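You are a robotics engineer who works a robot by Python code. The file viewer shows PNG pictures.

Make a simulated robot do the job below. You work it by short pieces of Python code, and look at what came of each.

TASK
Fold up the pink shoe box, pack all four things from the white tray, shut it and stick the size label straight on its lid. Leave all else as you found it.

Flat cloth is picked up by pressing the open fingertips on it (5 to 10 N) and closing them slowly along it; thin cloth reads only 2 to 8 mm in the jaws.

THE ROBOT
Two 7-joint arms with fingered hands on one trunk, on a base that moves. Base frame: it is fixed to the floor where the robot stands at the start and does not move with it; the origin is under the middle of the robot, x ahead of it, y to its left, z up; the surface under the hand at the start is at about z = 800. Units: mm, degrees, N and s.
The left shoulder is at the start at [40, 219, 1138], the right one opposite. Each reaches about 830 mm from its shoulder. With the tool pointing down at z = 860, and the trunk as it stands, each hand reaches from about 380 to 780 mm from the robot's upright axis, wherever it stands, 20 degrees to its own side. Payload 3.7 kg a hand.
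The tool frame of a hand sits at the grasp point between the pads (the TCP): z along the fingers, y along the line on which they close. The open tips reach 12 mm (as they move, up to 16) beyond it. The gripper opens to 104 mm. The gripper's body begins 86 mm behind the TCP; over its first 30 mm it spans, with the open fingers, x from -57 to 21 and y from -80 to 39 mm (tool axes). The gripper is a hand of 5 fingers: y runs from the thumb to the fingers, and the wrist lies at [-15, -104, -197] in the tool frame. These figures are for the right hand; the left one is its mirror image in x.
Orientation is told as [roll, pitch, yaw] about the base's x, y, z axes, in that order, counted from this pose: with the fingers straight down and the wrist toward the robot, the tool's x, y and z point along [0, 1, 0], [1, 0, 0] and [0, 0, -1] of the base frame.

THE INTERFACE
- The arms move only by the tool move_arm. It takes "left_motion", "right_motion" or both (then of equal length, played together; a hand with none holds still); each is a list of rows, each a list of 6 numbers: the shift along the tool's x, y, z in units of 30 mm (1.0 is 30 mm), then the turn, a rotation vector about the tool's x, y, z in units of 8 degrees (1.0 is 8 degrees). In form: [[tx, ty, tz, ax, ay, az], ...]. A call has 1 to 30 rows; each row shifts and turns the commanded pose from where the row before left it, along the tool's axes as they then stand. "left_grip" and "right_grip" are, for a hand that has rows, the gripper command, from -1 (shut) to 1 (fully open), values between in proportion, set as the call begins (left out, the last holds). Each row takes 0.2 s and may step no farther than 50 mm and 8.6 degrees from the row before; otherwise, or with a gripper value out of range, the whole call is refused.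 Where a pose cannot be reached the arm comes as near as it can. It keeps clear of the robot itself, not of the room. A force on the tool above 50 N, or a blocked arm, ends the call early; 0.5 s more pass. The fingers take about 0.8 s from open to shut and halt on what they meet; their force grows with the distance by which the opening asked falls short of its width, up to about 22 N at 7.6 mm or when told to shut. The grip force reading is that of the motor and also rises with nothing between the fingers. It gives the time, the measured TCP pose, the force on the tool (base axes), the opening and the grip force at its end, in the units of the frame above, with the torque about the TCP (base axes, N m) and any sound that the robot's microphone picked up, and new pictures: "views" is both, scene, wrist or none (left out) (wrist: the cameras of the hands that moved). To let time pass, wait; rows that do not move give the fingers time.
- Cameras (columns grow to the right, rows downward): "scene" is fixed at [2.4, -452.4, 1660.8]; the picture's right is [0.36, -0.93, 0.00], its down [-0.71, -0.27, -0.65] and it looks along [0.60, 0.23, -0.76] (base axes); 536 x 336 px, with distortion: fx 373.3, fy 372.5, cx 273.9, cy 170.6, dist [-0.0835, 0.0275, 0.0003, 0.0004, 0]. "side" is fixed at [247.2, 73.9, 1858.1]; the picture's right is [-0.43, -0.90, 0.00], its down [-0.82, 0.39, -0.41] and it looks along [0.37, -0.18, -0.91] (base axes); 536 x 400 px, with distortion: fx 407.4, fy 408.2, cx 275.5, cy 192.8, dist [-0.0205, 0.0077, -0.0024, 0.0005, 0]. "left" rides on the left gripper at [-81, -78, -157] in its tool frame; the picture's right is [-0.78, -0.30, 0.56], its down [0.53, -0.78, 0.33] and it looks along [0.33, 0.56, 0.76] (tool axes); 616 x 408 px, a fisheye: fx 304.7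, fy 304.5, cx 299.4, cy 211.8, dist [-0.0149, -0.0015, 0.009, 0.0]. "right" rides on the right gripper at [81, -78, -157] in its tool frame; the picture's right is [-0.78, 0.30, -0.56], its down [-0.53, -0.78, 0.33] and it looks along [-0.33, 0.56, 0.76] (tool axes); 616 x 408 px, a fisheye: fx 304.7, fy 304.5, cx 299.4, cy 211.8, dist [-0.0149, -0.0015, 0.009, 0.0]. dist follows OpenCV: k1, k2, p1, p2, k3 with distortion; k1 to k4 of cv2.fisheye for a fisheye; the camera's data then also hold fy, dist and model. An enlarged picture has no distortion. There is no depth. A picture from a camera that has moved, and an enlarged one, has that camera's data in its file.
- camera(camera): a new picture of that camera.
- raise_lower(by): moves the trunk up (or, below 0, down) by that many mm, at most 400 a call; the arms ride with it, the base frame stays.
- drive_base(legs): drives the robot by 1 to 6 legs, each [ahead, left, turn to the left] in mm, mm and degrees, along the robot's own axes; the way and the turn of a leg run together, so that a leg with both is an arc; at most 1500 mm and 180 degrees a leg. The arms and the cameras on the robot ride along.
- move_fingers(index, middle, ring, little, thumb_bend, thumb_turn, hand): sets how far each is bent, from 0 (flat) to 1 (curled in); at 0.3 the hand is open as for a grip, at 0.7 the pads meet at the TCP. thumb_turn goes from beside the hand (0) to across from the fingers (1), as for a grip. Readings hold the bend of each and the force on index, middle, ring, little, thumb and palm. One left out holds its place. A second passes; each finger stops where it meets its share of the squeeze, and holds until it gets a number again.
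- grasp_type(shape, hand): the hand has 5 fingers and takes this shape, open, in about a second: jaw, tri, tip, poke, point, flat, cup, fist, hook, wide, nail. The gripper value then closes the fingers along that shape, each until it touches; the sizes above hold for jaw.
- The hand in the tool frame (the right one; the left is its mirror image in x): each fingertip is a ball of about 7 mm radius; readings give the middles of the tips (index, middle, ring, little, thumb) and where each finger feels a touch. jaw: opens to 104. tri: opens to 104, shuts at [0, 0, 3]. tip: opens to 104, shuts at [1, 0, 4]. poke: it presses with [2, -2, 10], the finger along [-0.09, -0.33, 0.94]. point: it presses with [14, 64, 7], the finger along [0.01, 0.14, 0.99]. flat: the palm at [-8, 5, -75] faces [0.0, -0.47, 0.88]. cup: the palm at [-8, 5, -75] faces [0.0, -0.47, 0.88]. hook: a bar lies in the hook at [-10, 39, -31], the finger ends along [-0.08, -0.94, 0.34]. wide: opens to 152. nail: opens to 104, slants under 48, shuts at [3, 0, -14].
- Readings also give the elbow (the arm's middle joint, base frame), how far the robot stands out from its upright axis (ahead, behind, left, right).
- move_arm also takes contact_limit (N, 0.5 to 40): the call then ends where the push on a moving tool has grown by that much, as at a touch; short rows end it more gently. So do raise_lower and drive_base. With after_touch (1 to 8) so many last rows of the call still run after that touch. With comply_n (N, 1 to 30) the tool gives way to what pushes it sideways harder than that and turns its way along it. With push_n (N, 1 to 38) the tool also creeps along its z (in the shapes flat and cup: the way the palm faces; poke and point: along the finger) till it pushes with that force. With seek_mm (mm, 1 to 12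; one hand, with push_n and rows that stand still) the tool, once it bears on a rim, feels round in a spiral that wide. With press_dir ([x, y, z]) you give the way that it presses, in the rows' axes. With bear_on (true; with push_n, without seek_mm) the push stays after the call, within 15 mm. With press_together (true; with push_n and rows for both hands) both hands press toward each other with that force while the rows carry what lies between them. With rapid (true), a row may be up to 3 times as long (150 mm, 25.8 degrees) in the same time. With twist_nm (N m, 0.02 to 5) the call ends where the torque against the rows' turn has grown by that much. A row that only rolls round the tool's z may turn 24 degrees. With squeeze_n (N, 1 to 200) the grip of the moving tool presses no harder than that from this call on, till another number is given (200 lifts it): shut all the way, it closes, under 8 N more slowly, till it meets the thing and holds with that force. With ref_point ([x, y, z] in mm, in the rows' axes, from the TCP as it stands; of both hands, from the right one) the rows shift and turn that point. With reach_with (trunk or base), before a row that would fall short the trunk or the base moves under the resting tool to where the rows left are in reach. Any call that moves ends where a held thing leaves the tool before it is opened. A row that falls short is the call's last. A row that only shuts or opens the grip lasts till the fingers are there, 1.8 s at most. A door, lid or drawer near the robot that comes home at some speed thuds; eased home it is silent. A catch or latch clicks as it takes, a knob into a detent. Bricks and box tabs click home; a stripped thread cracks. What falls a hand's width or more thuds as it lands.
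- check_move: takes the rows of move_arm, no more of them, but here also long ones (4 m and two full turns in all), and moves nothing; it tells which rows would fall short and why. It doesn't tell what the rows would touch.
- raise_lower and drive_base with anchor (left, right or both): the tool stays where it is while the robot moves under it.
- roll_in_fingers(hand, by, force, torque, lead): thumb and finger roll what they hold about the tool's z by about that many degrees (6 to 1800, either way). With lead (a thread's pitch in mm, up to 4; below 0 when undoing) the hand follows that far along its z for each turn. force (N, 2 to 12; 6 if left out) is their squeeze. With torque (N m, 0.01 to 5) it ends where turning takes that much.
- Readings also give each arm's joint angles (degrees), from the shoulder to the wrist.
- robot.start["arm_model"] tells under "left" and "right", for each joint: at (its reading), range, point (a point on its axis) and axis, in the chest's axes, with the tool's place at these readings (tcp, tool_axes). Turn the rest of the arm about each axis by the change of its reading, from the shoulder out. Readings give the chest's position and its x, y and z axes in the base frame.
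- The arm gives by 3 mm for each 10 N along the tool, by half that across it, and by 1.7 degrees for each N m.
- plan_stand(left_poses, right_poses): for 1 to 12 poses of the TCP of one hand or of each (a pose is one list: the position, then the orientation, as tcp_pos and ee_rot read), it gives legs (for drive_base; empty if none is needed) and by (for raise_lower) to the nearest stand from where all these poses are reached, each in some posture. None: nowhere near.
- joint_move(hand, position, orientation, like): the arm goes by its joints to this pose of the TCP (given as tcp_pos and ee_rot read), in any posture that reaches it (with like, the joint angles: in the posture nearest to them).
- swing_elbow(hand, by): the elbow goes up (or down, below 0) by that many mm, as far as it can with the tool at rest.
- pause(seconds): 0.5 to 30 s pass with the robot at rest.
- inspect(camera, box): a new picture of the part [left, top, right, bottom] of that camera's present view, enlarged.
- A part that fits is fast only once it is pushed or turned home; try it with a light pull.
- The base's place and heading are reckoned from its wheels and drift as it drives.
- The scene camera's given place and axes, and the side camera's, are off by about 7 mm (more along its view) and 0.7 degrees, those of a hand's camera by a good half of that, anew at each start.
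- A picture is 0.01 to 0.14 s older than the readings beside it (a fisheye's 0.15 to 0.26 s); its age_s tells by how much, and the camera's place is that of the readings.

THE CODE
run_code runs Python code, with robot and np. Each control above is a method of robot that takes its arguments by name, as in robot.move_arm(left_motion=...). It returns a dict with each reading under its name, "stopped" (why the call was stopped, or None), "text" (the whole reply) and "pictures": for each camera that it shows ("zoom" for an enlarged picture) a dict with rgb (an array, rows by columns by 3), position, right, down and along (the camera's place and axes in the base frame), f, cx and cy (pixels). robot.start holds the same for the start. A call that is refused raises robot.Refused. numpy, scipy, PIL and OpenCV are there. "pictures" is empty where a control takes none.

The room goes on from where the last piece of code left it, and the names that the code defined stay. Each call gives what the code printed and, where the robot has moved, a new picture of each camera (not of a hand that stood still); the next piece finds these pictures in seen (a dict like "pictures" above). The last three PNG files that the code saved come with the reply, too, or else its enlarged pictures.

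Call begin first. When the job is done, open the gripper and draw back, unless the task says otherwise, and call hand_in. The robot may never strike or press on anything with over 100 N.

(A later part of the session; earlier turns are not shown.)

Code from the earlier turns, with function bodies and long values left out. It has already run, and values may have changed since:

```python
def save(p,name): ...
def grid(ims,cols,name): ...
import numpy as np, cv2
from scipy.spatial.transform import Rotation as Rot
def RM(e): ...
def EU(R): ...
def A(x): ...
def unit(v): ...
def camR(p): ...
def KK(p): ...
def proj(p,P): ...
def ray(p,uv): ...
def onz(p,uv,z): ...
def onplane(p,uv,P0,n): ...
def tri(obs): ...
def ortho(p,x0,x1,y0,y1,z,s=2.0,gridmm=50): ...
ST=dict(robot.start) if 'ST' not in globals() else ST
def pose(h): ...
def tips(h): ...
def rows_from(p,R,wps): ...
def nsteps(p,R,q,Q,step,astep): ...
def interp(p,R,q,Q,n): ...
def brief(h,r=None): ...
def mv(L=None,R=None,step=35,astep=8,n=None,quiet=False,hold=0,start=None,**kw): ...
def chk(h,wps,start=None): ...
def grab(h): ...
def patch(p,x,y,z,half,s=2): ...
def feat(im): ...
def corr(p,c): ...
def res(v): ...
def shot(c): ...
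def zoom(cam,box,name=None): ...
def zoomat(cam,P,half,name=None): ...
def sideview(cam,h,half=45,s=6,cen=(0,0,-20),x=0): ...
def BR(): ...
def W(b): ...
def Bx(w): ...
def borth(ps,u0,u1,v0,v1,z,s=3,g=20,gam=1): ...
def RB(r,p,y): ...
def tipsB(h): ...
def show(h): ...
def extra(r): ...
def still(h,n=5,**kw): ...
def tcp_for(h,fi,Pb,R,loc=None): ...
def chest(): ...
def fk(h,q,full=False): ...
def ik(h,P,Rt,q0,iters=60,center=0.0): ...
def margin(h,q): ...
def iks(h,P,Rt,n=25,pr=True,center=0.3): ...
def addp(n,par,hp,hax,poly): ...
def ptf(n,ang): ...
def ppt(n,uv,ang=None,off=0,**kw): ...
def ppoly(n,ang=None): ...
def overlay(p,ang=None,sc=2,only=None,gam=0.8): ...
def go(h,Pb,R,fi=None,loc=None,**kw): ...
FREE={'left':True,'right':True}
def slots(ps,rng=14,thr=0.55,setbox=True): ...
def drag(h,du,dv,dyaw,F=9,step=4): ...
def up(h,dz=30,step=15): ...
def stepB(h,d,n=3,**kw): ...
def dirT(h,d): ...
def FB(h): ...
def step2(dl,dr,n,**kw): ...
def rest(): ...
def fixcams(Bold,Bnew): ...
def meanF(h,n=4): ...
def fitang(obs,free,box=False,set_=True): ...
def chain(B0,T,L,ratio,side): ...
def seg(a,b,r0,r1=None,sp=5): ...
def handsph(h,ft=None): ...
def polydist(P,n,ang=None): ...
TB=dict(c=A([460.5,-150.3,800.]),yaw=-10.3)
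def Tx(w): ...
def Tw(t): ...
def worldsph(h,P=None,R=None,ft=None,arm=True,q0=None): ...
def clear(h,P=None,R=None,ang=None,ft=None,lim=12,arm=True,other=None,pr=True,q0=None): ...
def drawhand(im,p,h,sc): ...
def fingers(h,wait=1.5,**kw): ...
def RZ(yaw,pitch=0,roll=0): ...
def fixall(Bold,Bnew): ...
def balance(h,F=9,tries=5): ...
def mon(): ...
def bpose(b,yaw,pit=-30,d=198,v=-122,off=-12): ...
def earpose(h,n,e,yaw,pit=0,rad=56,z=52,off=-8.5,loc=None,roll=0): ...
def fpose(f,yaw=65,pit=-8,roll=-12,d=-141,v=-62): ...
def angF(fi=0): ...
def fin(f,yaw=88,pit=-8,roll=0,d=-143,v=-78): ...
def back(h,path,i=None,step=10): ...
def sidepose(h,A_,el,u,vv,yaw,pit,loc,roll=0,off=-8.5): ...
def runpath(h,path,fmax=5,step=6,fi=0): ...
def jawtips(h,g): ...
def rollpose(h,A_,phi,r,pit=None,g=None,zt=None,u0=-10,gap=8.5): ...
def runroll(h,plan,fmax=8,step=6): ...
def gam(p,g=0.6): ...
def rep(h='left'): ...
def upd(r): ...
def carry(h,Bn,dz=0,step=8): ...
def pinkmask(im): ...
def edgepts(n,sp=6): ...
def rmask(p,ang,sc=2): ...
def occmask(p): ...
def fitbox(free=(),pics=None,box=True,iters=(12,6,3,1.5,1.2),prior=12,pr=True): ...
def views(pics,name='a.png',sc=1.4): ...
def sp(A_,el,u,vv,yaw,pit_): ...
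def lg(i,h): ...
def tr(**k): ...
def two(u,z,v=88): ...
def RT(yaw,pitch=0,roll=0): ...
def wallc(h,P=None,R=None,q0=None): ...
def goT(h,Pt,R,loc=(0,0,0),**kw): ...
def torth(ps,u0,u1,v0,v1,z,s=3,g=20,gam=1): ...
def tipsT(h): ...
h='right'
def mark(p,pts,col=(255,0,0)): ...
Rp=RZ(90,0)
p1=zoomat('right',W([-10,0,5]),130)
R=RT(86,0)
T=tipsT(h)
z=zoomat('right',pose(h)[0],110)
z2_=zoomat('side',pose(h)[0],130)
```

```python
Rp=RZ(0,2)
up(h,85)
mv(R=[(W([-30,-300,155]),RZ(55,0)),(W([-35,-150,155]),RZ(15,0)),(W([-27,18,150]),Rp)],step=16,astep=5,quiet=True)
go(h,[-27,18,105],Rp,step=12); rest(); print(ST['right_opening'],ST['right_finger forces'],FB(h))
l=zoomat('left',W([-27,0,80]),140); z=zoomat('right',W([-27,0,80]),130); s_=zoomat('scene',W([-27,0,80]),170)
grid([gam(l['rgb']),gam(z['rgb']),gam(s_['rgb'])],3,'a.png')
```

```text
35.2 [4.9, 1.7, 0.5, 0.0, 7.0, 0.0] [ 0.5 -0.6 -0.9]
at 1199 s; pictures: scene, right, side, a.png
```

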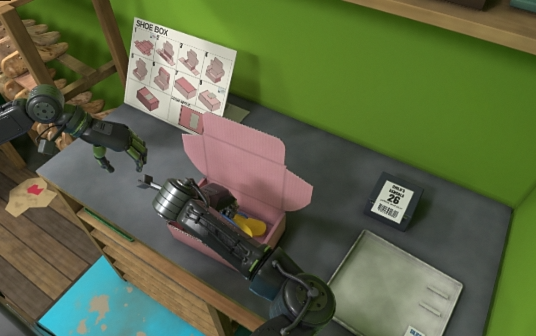

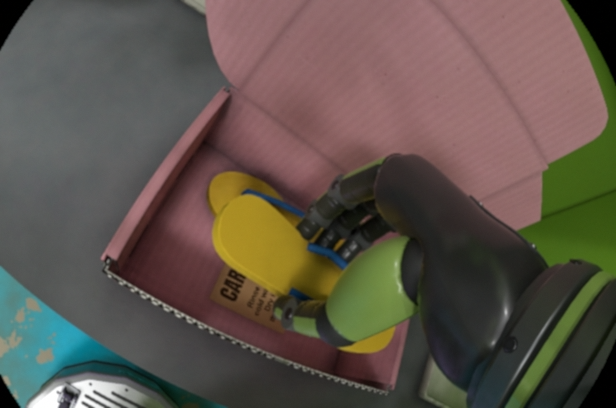

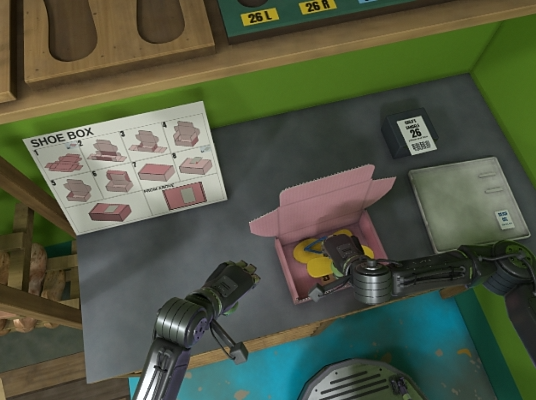

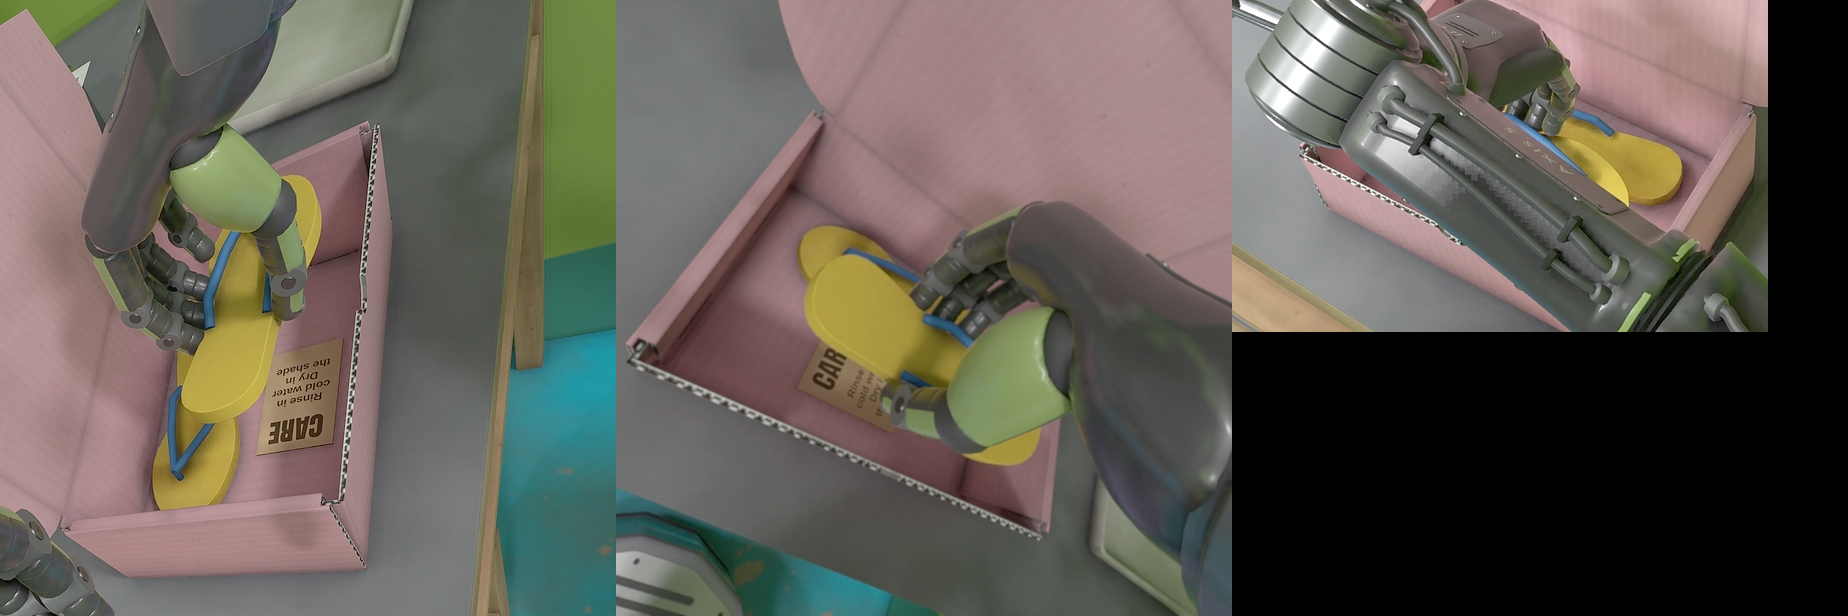

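```python
for a_,b_ in [((205,413),(206,272)),((303,177),(410,455)),((210,326),(310,320))]:
    t=tri([(l,a_),(z,b_)]); t=t[0] if isinstance(t,tuple) else t; print(Bx(t))
print(Bx(pose(h)[0]))
save(np.hstack([borth(p,-85,85,-125,125,103,s=3.5) for p in (z,l)]),'a.png')
```

```text
[-21.2  76.3 102.3]
[-45.  -96.3  79.2]
[-10.4  13.3  96.4]
[-25.5  17.2 105.6]
at 1199 s; pictures: a.png
```

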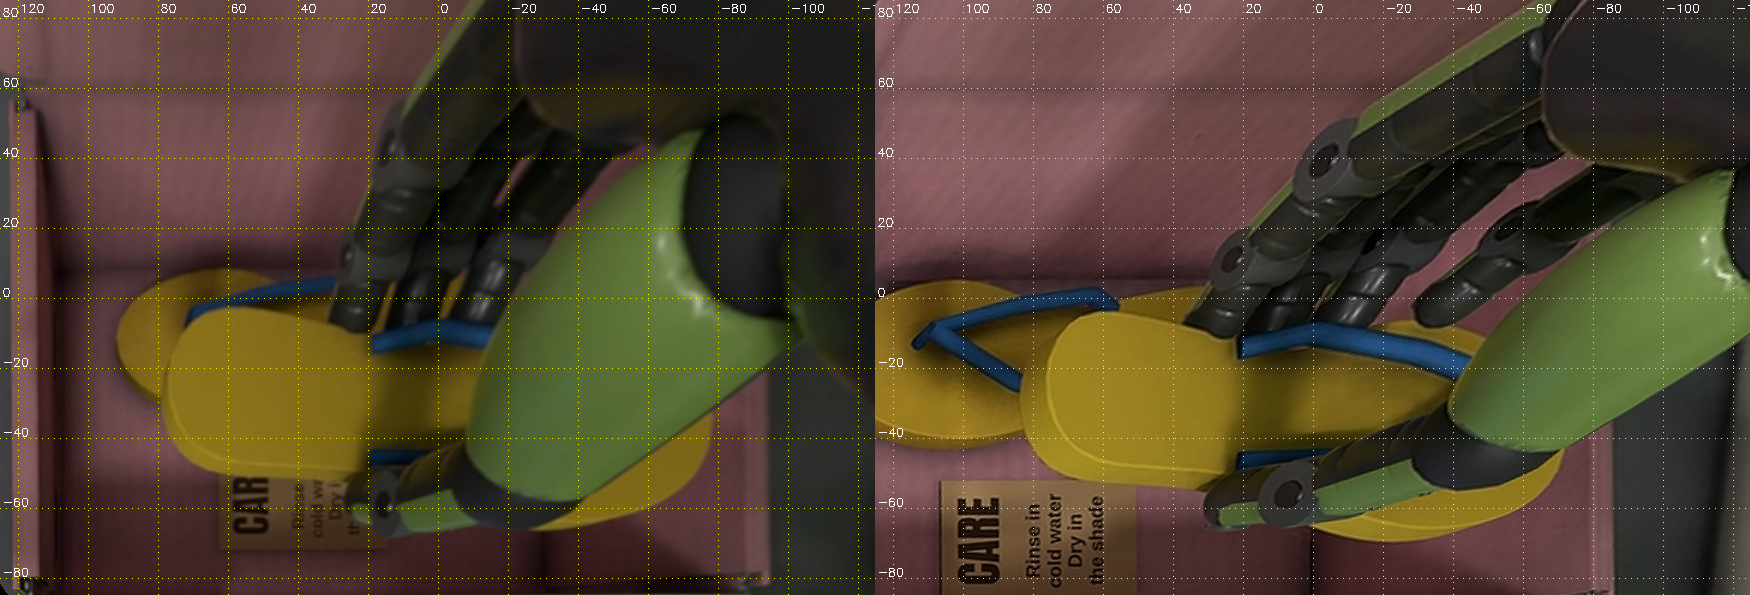

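```python
Rp=RZ(5,2,-6)
go(h,[-29,24,100],Rp,step=10); go(h,[-29,24,32],Rp,step=10); print(tipsB(h),FB(h))
r=stepB(h,[0,0,-18],12,contact_limit=1.5); print(tipsB(h),FB(h),ST['right_finger forces'])
stepB(h,[-2,0,0.5],5,right_grip=-0.1); still(h,3); print(ST['right_opening'],ST['right_finger forces']); FREE['right']=True
go(h,[-30,24,60],Rp,step=6); go(h,[-15,-40,150],RZ(10,0),step=20); rest()
fitbox([])
pics=[zoomat('right',W([0,0,10]),140),zoomat('left',W([0,0,10]),140)]
save(np.hstack([borth(p,-85,85,-125,125,11,s=3.5) for p in pics]),'a.png')
```

```text
[[ -7.2  34.9  25.1]
 [ -7.5  17.2  26.7]
 [ -5.4   1.6  32.4]
 [ -7.2 -13.6  46.5]
 [-58.1  24.9  28.5]] [ 0.1  0.7 -0.8]
STOPPED: stopped in row 11 (right hand): the force on the tool changed by as much as was asked; the commanded pose now lies on the row's line, as far along as 
[[ -6.5  34.4  13.5]
 [ -6.8  16.7  15.1]
 [ -4.8   1.1  20.8]
 [ -6.5 -14.1  34.9]
 [-57.4  24.4  16.8]] [0.2 0.  0.4] [6.0, 1.7, 0.5, 0.0, 7.3, 0.0]
46.8 [0.0, 0.0, 0.0, 0.0, 0.0, 0.0]
box T [-34.  -23.4] yaw rel 3.8 {} n 870 med res 1.30
at 1211 s; pictures: scene, right, side, a.png
```

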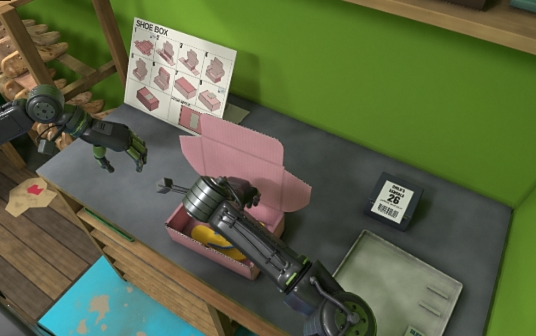

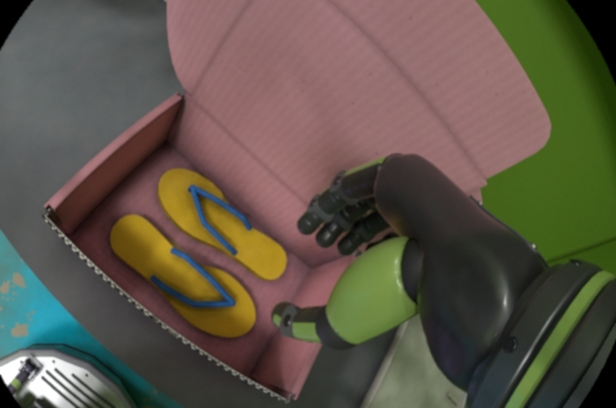

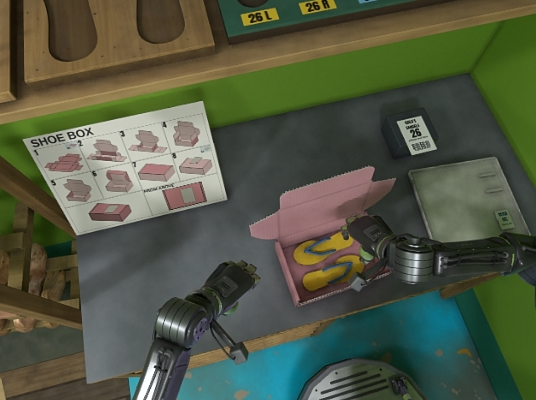

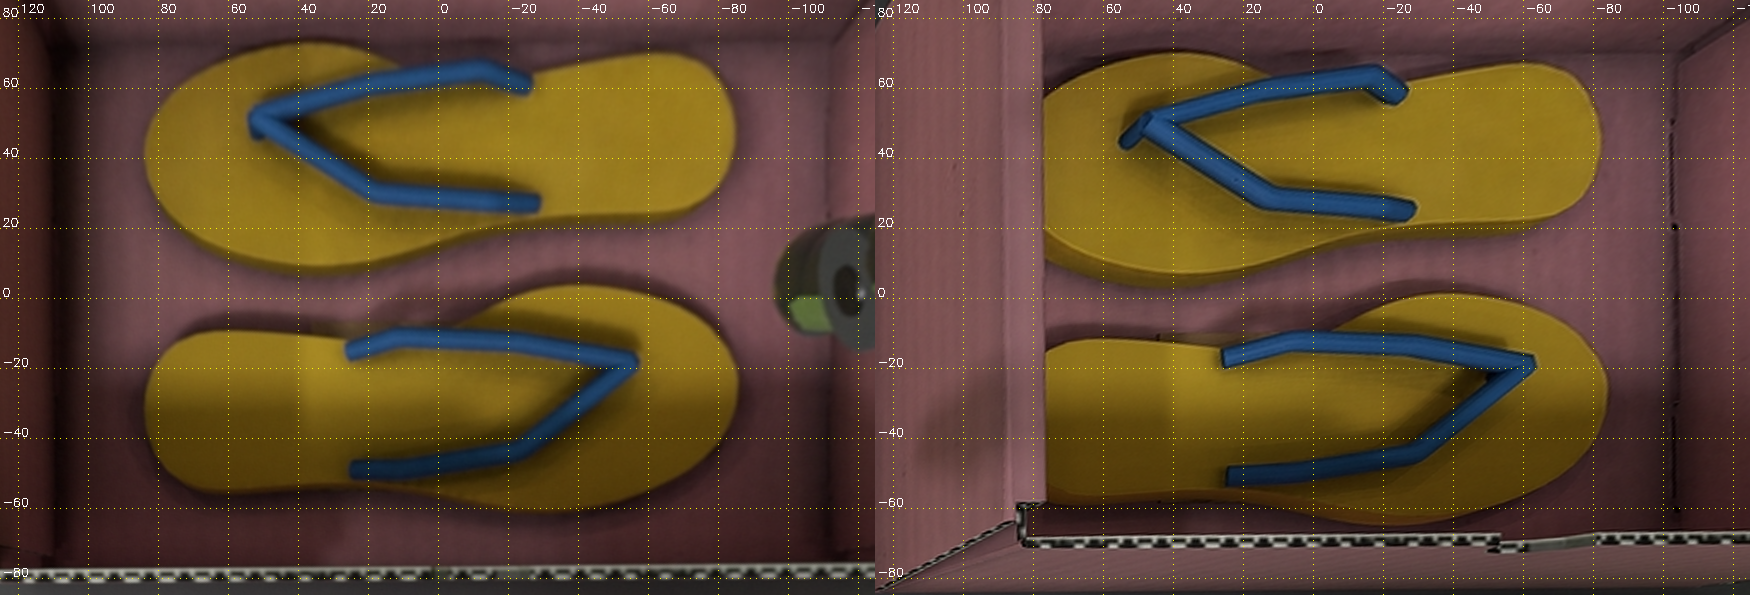

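```python
R=RT(-94.2,0)
wps=[(W([-40,-200,160]),RZ(-5,0)),(Tw([-20,-370,130]),RT(-45,0)),(Tw([-30,-470,100]),RT(-80,0)),(Tw([-40,-529.7,70]),R)]
for P_,R_ in wps: print(wallc(h,P_,R_))
r=chk(h,wps+[(Tw([-40,-529.7,-3]),R)])
mv(R=wps[:2],step=25,astep=6,quiet=True); print(Tx(A(ST['right_elbow'])))
upd(robot.grasp_type(shape='nail',hand='right')); still(h,10,right_grip=-0.1,squeeze_n=5); print(ST['right_opening'],ST['right_fingertips'])
mv(R=wps[2],step=18,astep=6,quiet=True); print(Tx(A(ST['right_elbow'])),ST['right_joint angles'])
```

```text
wall elbow 96 elbow 96 e=0.000 m=22
wall elbow 74 elbow 74 e=0.000 m=15
wall elbow 66 elbow 66 e=0.000 m=6
wall elbow 60 elbow 60 e=0.000 m=7
every row is in reach
right fingertips at the last pose, as now bent (base frame): [[326.0, -693.0, 790.0], [309.0, -688.0, 790.0], [294.0, -685.0, 794.0], [277.0, -683.0, 806.0], [336.0, -631.0, 792.0]]
[-292.6 -533.5  280. ]
46.7 [[1.1, 30.3, -13.5], [-8.6, -3.8, -47.3], [-24.7, -6.7, -56.2], [-35.6, -8.1, -61.9], [1.0, -31.1, -15.0]]
[-303.2 -538.5  274. ] [67.5, 54.4, -66.8, 96.3, 42.9, -112.1, 110.8]
at 1220 s; pictures: scene, right, side
```

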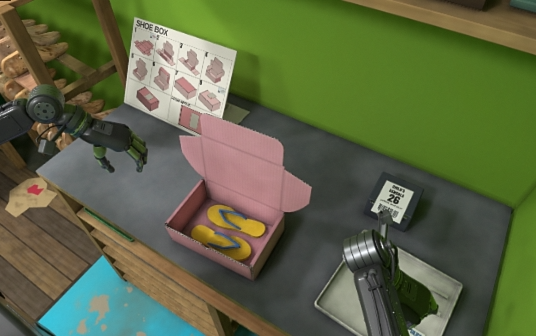

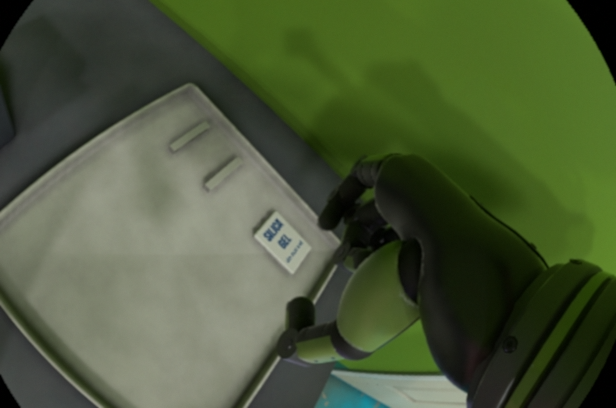

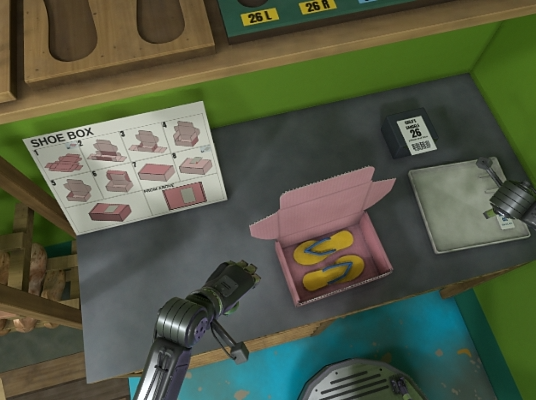

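```python
mv(R=[(Tw([-40,-529,60]),R),(Tw([-40,-529,25]),R)],step=12,astep=5,quiet=True); rest(); print(Tx(A(ST['right_elbow'])),ST['right_joint angles'],tipsT(h)[[0,4]],np.round(EU(Rot.from_euler('z',-TB['yaw'],degrees=True).as_matrix()@pose(h)[1]),1))
z=zoomat('right',Tw([-40,-535,7]),60); z2_=zoomat('scene',Tw([-40,-535,11]),90); T=tipsT(h)[[0,4]]; T[:,2]=7
grid([mark(z,Tw(T)),torth(z,-85,5,-590,-490,7.5,s=6,g=10,gam=0.7)],2,'a.png')
```

```text
[-314.8 -543.8  251.6] [60.8, 55.6, -68.0, 85.3, 42.5, -105.5, 118.8] [[ -41.8 -558.6   40. ]
 [ -37.5 -497.4   41.5]] [ -0.4   0.  -94.1]
at 1223 s; pictures: scene, right, side, a.png
```

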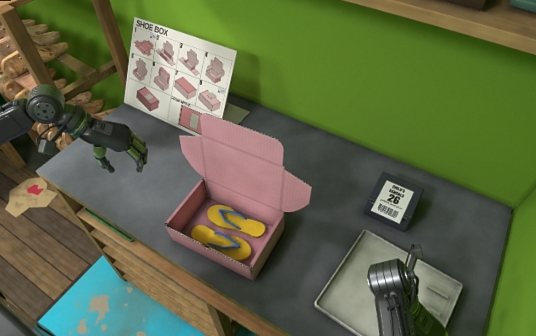

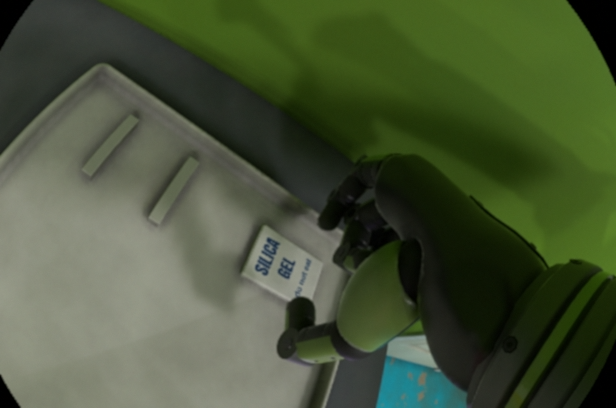

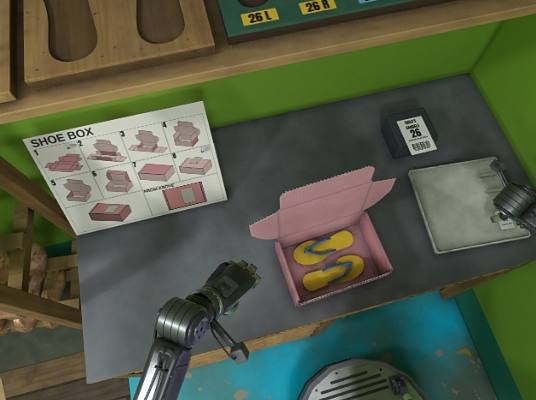

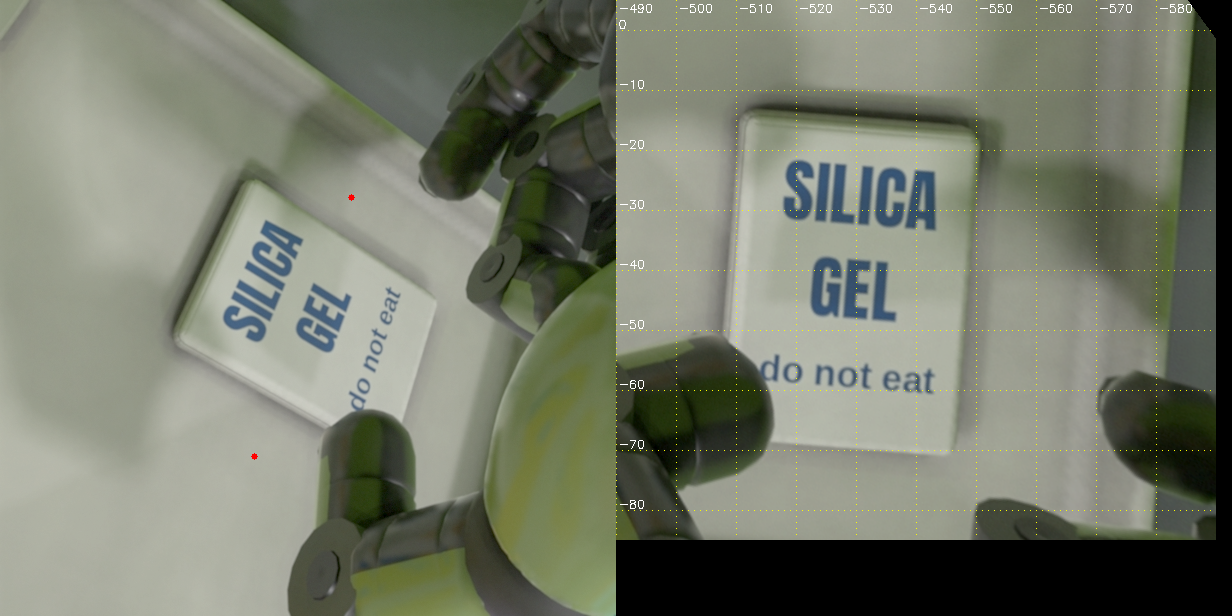

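```python
mv(R=(Tw([-42.5,-529.3,3]),R),step=6,quiet=True); print(tipsT(h)[[0,4]],FB(h),ST['right_finger forces'])
r=stepB(h,[0,0,-10],8,contact_limit=2); print(tipsT(h)[[0,4]],FB(h),ST['right_finger forces'],ST.get('right_touch'))
print([ (k,ST[k]) for k in ST if k.startswith('right') and 'touch' in k])
rest(); z=zoomat('right',Tw([-40,-535,7]),55); save(gam(z['rgb']),'a.png')
```

```text
[[ -43.4 -560.2   16.4]
 [ -39.  -498.9   17.8]] [-0.3  0.4  2.2] [2.1, 0.2, 0.0, 0.0, 0.1, 0.0]
STOPPED: stopped in row 3 (right hand): the force on the tool changed by as much as was asked; the commanded pose now lies on the row's line, as far along as t
[[ -43.1 -560.    16.3]
 [ -38.7 -498.7   17.6]] [-0.4  1.4  1.7] [1.7, 0.0, 0.0, 0.0, 0.0, 0.0] [[-0.8, 45.0, -12.8], None, None, None, None]
[('right_touch', [[-0.8, 45.0, -12.8], None, None, None, None])]
at 1226 s; pictures: scene, right, side, a.png
```

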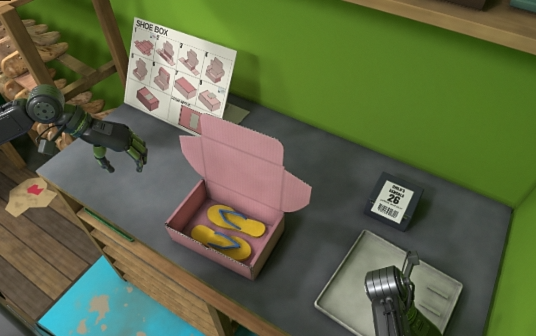

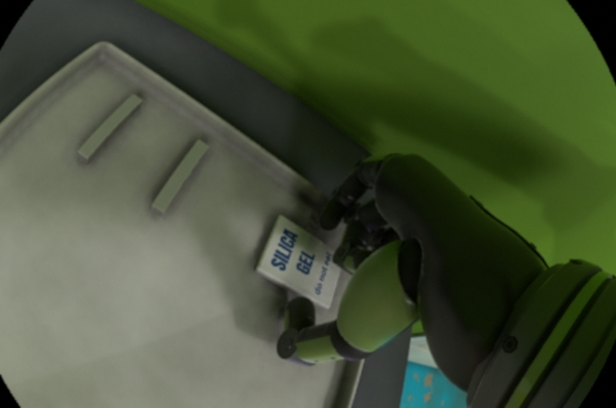

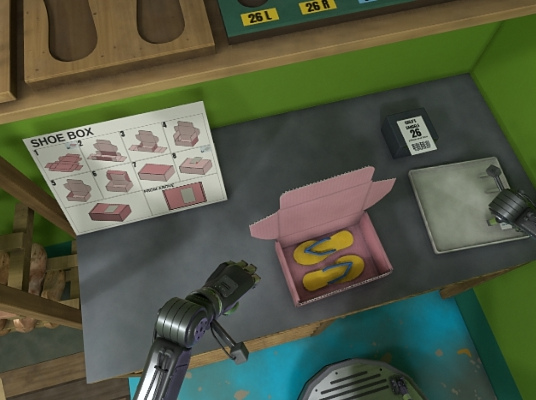

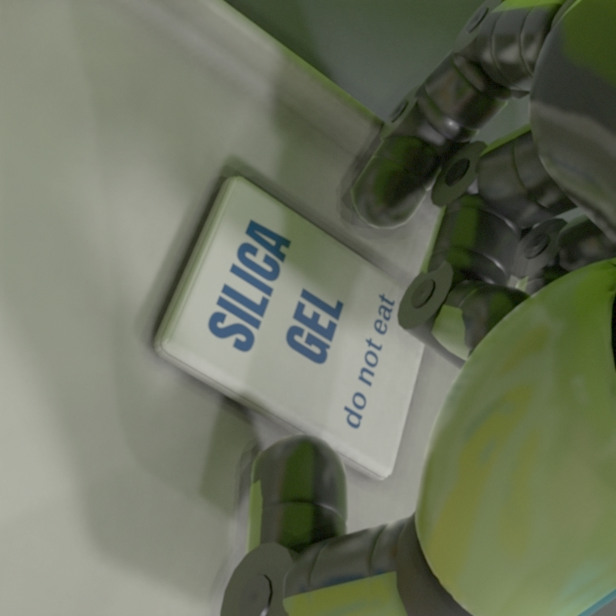

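```python
mv(R=(Tw([-42.5,-528.5,32]),R),step=10,quiet=True)
upd(robot.grasp_type(shape='tip',hand='right')); still(h,10,right_grip=-0.08); print(ST['right_opening'],ST['right_fingertips'])
mv(R=(Tw([-42.5,-528.8,19]),R),step=6,quiet=True); print(tipsT(h)[[0,4]],FB(h),ST['right_finger forces'])
r=stepB(h,[0,0,-9],8,contact_limit=1.5); print(tipsT(h)[[0,4]],FB(h),ST['right_finger forces'],ST.get('right_touch'))
stepB(h,[0,0,0.7],1); FREE['right']=False
r=still(h,8,right_grip=-0.5,squeeze_n=4); print(ST['right_opening'],ST['right_finger forces'],FB(h),ST.get('right_touch')); print(tipsT(h)[[0,4]])
rest(); z=zoomat('right',Tw([-40,-535,7]),55); save(gam(z['rgb']),'a.png')
```

```text
47.7 [[0.2, 30.7, 4.1], [-8.6, -3.8, -47.3], [-25.4, -7.3, -55.0], [-36.1, -7.5, -60.6], [0.3, -31.8, 3.1]]
[[ -42.  -560.1   15.4]
 [ -37.4 -497.8   16.6]] [ 0.8 -0.5  1. ] [0.1, 0.1, 0.1, 0.1, 0.1, 0.0]
STOPPED: stopped in row 5 (right hand): the force on the tool changed by as much as was asked; the commanded pose now lies on the row's line, as far along as t
[[ -42.1 -558.3   13. ]
 [ -36.8 -497.1   14.1]] [-0.3  0.7  0. ] [0.5, 0.1, 0.0, 0.0, 0.1, 0.0] [[2.9, 33.1, 12.1], None, None, None, None]
28.7 [3.1, 0.1, 0.0, 0.0, 2.6, 0.1] [0.7 0.1 2.7] [[-3.3, 17.0, 8.8], None, None, None, [-3.7, -20.2, 10.1]]
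[[ -41.1 -547.6   14.5]
 [ -38.4 -509.1   16.1]]
at 1238 s; pictures: scene, right, side, a.png
```

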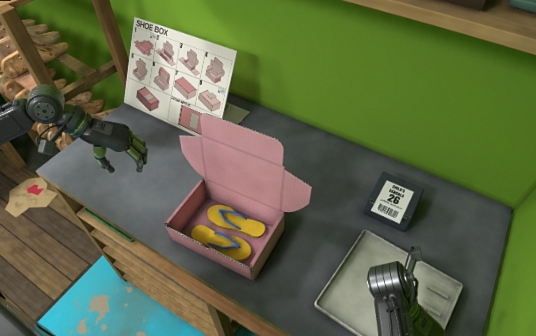

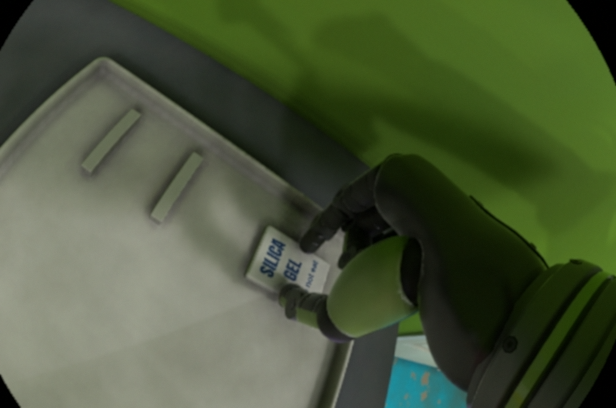

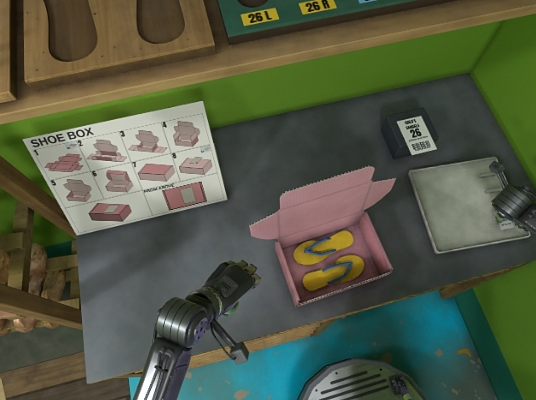

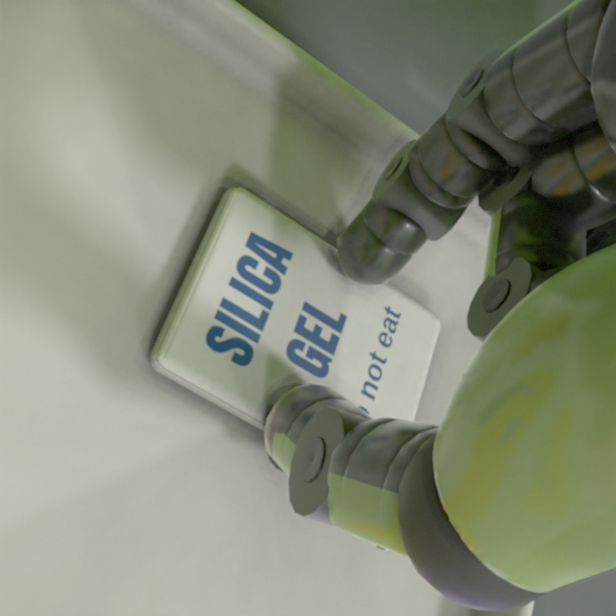

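```python
d=Tw([3,45,0])-Tw([0,0,0]); dB=BR().T@d
r=stepB(h,dB/2,6); print(FB(h),ST['right_finger forces']); r=stepB(h,dB/2,6); print(FB(h),ST['right_finger forces'],ST['right_joint angles'])
FREE['right']=True
still(h,4,right_grip=-0.1); stepB(h,[0,0,22],4); rest()
z=zoomat('right',Tw([-38,-500,7]),90); save(torth([shot('right'),z],-110,40,-600,-430,8,s=5,g=10,gam=0.7),'a.png')
```

```text
[ 0.1 -0.8  2.5] [4.5, 0.0, 0.0, 0.1, 2.8, 0.0]
[-0.8 -0.4  3.1] [4.2, 0.0, 0.1, 0.0, 2.4, 0.1] [59.2, 50.4, -66.6, 86.4, 40.8, -109.4, 123.0]
at 1244 s; pictures: scene, right, side, a.png
```

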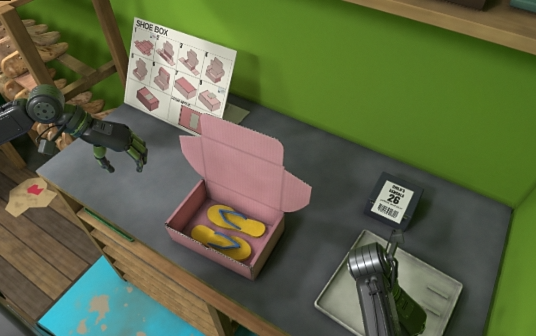

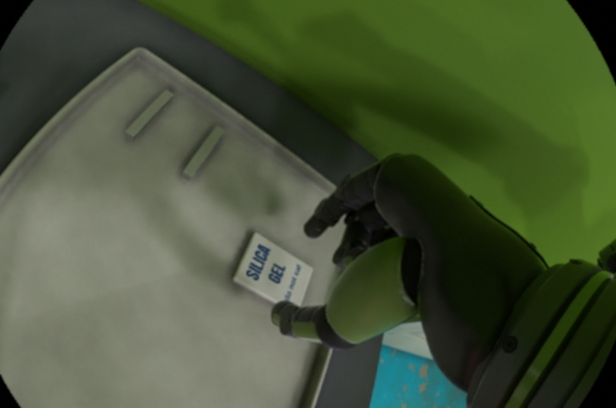

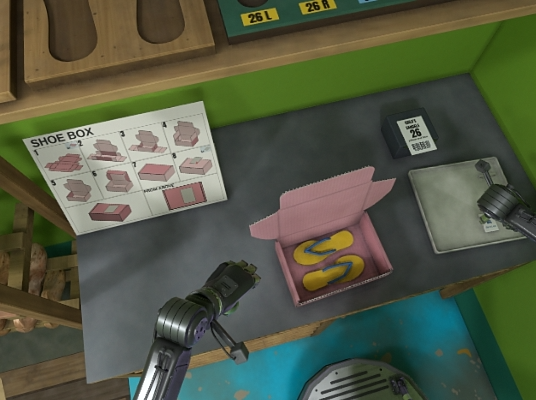

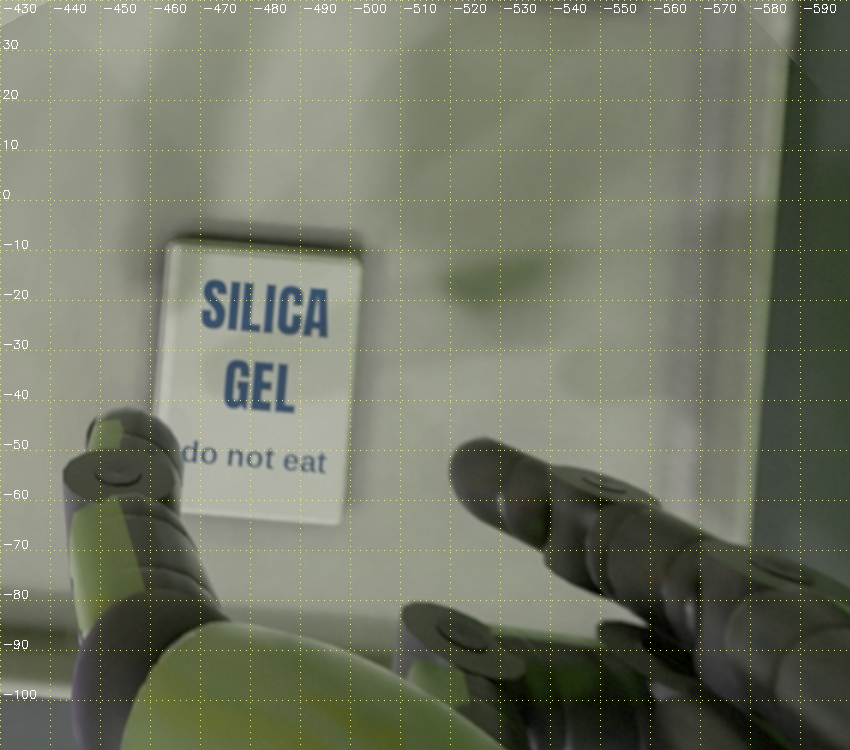

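```python
R=RT(-94.8,0)
upd(robot.grasp_type(shape='nail',hand='right')); still(h,10,right_grip=-0.09,squeeze_n=5); print(ST['right_opening'],ST['right_fingertips'])
mv(R=[(Tw([-37.3,-481.5,15]),R),(Tw([-37.3,-481.5,3]),R)],step=6,quiet=True); print(tipsT(h)[[0,4]],FB(h),ST['right_finger forces'])
r=still(h,6,push_n=3); print(tipsT(h)[[0,4]],FB(h),ST['right_finger forces'],ST['right_touch'])
FREE['right']=False
r=still(h,8,right_grip=-1,squeeze_n=5,push_n=3); print(ST['right_opening'],tipsT(h)[[0,4]],FB(h),ST['right_finger forces'],ST['right_touch'])
r=stepB(h,[0,0,24],3); print(ST['right_opening'],ST['right_finger forces'],ST['right_touch']); rest()
z=zoomat('right',pose(h)[0],60); save(gam(z['rgb']),'a.png')
```

```text
48.4 [[0.6, 30.7, -13.6], [-9.2, -3.8, -46.1], [-26.1, -6.5, -55.7], [-36.4, -7.6, -62.2], [1.4, -30.7, -13.8]]
[[ -39.6 -511.7   18.5]
 [ -33.8 -450.5   18.5]] [-0.8  0.5 -1.3] [0.0, 0.0, 0.1, 0.1, 0.1, 0.0]
[[ -39.5 -512.6   11.3]
 [ -33.8 -451.4   11.4]] [1.1 0.  1.7] [0.0, 0.1, 0.0, 0.0, 2.3, 0.0] [None, None, None, None, [-2.7, -26.5, -5.7]]
34.7 [[ -36.5 -504.2   12. ]
 [ -33.3 -455.8   12.1]] [0.1 0.6 2.9] [5.7, 0.0, 0.1, 0.1, 4.9, 0.0] [[1.7, 18.5, -10.1], None, None, None, [0.0, -19.1, -10.8]]
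33.6 [4.0, 0.1, 0.0, 0.1, 4.2, 0.0] [[1.2, 19.5, -10.8], None, None, None, [1.8, -19.9, -12.4]]
at 1255 s; pictures: scene, right, side, a.png
```

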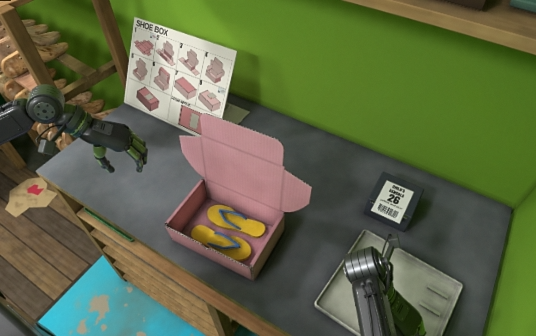

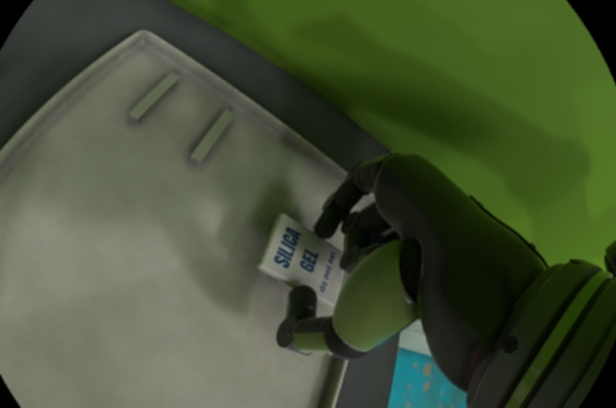

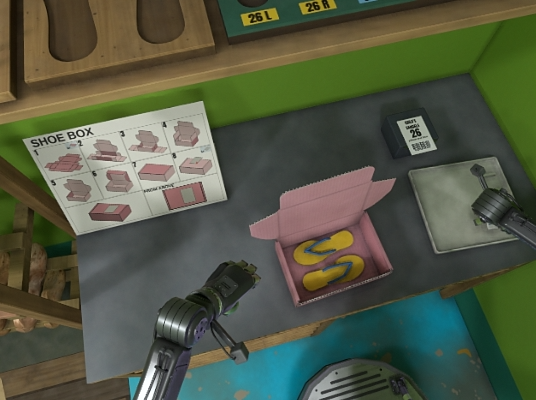

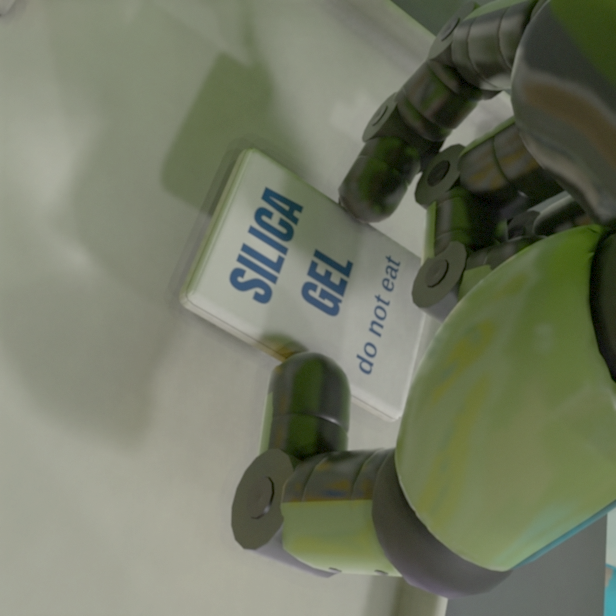

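```python
Rp=RZ(0,10)
mv(R=[(Tw([-33,-470,80]),RT(-85,0)),(Tw([-20,-370,125]),RT(-45,0)),(W([-35,-200,130]),RZ(-5,0)),(W([-25,-50,125]),RZ(0,5)),(W([-20,56,115]),Rp)],step=16,astep=5,quiet=True)
print(ST['right_opening'],ST['right_finger forces'])
clear(h,W([-20,56,8]),Rp,lim=12)
go(h,[-20,56,45],Rp,step=10); rest(); print(FB(h))
z=zoomat('right',W([-20,56,30]),90); l=zoomat('left',W([-20,56,50]),90); grid([gam(z['rgb']),gam(l['rgb'])],2,'a.png')
```

```text
32.6 [4.6, 0.0, 0.0, 0.0, 4.5, 0.1]
IK e=0.000 m=24 j4=81  index/floor 8 thumb/F 10 index/table 10
[-0.6 -1.  -0.4]
at 1267 s; pictures: scene, right, side, a.png
```

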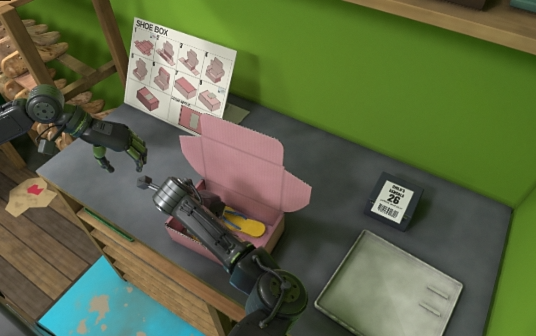

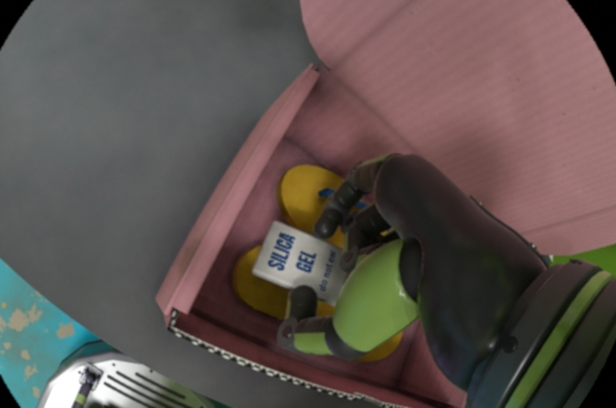

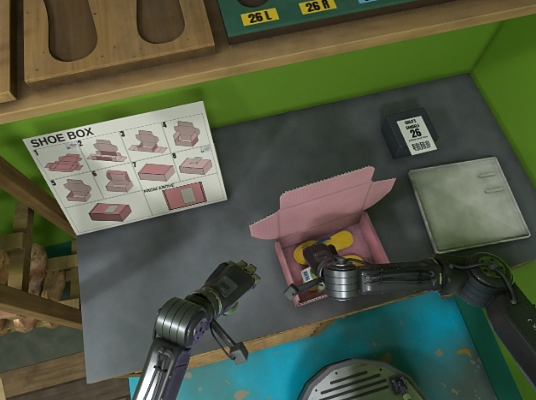

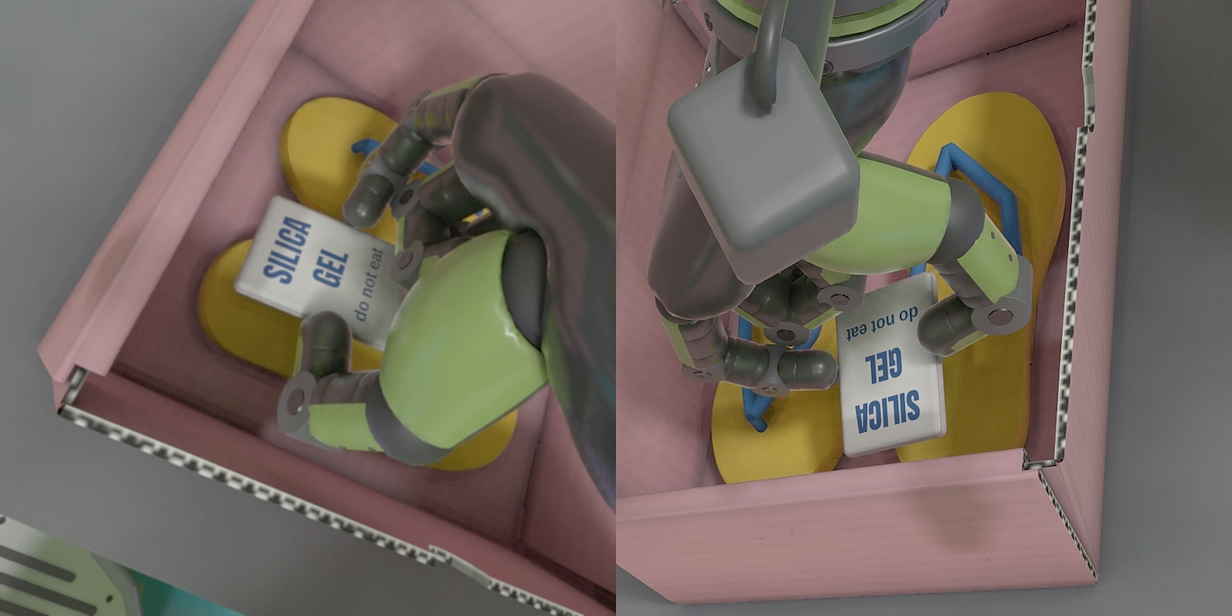

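```python
go(h,[-25,56,20],Rp,step=8); print(FB(h),ST['right_finger forces'])
r=stepB(h,[0,0,-16],10,contact_limit=1.5); print(tipsB(h)[[0,4]],FB(h),ST['right_finger forces'],ST['right_touch'])
stepB(h,[2,0,0.5],5,right_grip=-0.1); still(h,3); FREE['right']=True; print(ST['right_opening'],ST['right_finger forces'])
go(h,[-20,56,60],Rp,step=6); go(h,[-15,30,130],Rp,step=15); go(h,[-15,-50,150],RZ(10,0),step=20); rest()
fitbox([])
pics=[zoomat('right',W([0,0,10]),140),zoomat('left',W([0,0,10]),140)]
save(np.hstack([borth(p,-85,85,-125,125,13,s=3.5) for p in pics]),'a.png')
a=zoomat('side',Tw([30,-450,5]),190); b=zoomat('side',Tw([330,330,100]),230); grid([a['rgb'],b['rgb']],2,'b.png')
```

```text
[-0.   0.1  0. ] [4.8, 0.0, 0.1, 0.0, 4.8, 0.0]
STOPPED: stopped in row 7 (right hand): the force on the tool changed by as much as was asked; the commanded pose now lies on the row's line, as far along as t
[[  0.4  57.5  21.3]
 [-46.3  57.3  32.5]] [-0.3  0.5  0.3] [5.2, 0.0, 0.0, 0.1, 5.3, 0.0] [[-0.5, 19.2, -9.0], None, None, None, [-0.8, -19.1, -7.6]]
47.2 [0.0, 0.0, 0.0, 0.1, 0.0, 0.0]
box T [-35.5 -24.5] yaw rel 4.5 {} n 885 med res 1.31
at 1279 s; pictures: scene, right, side, a.png, b.png
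```

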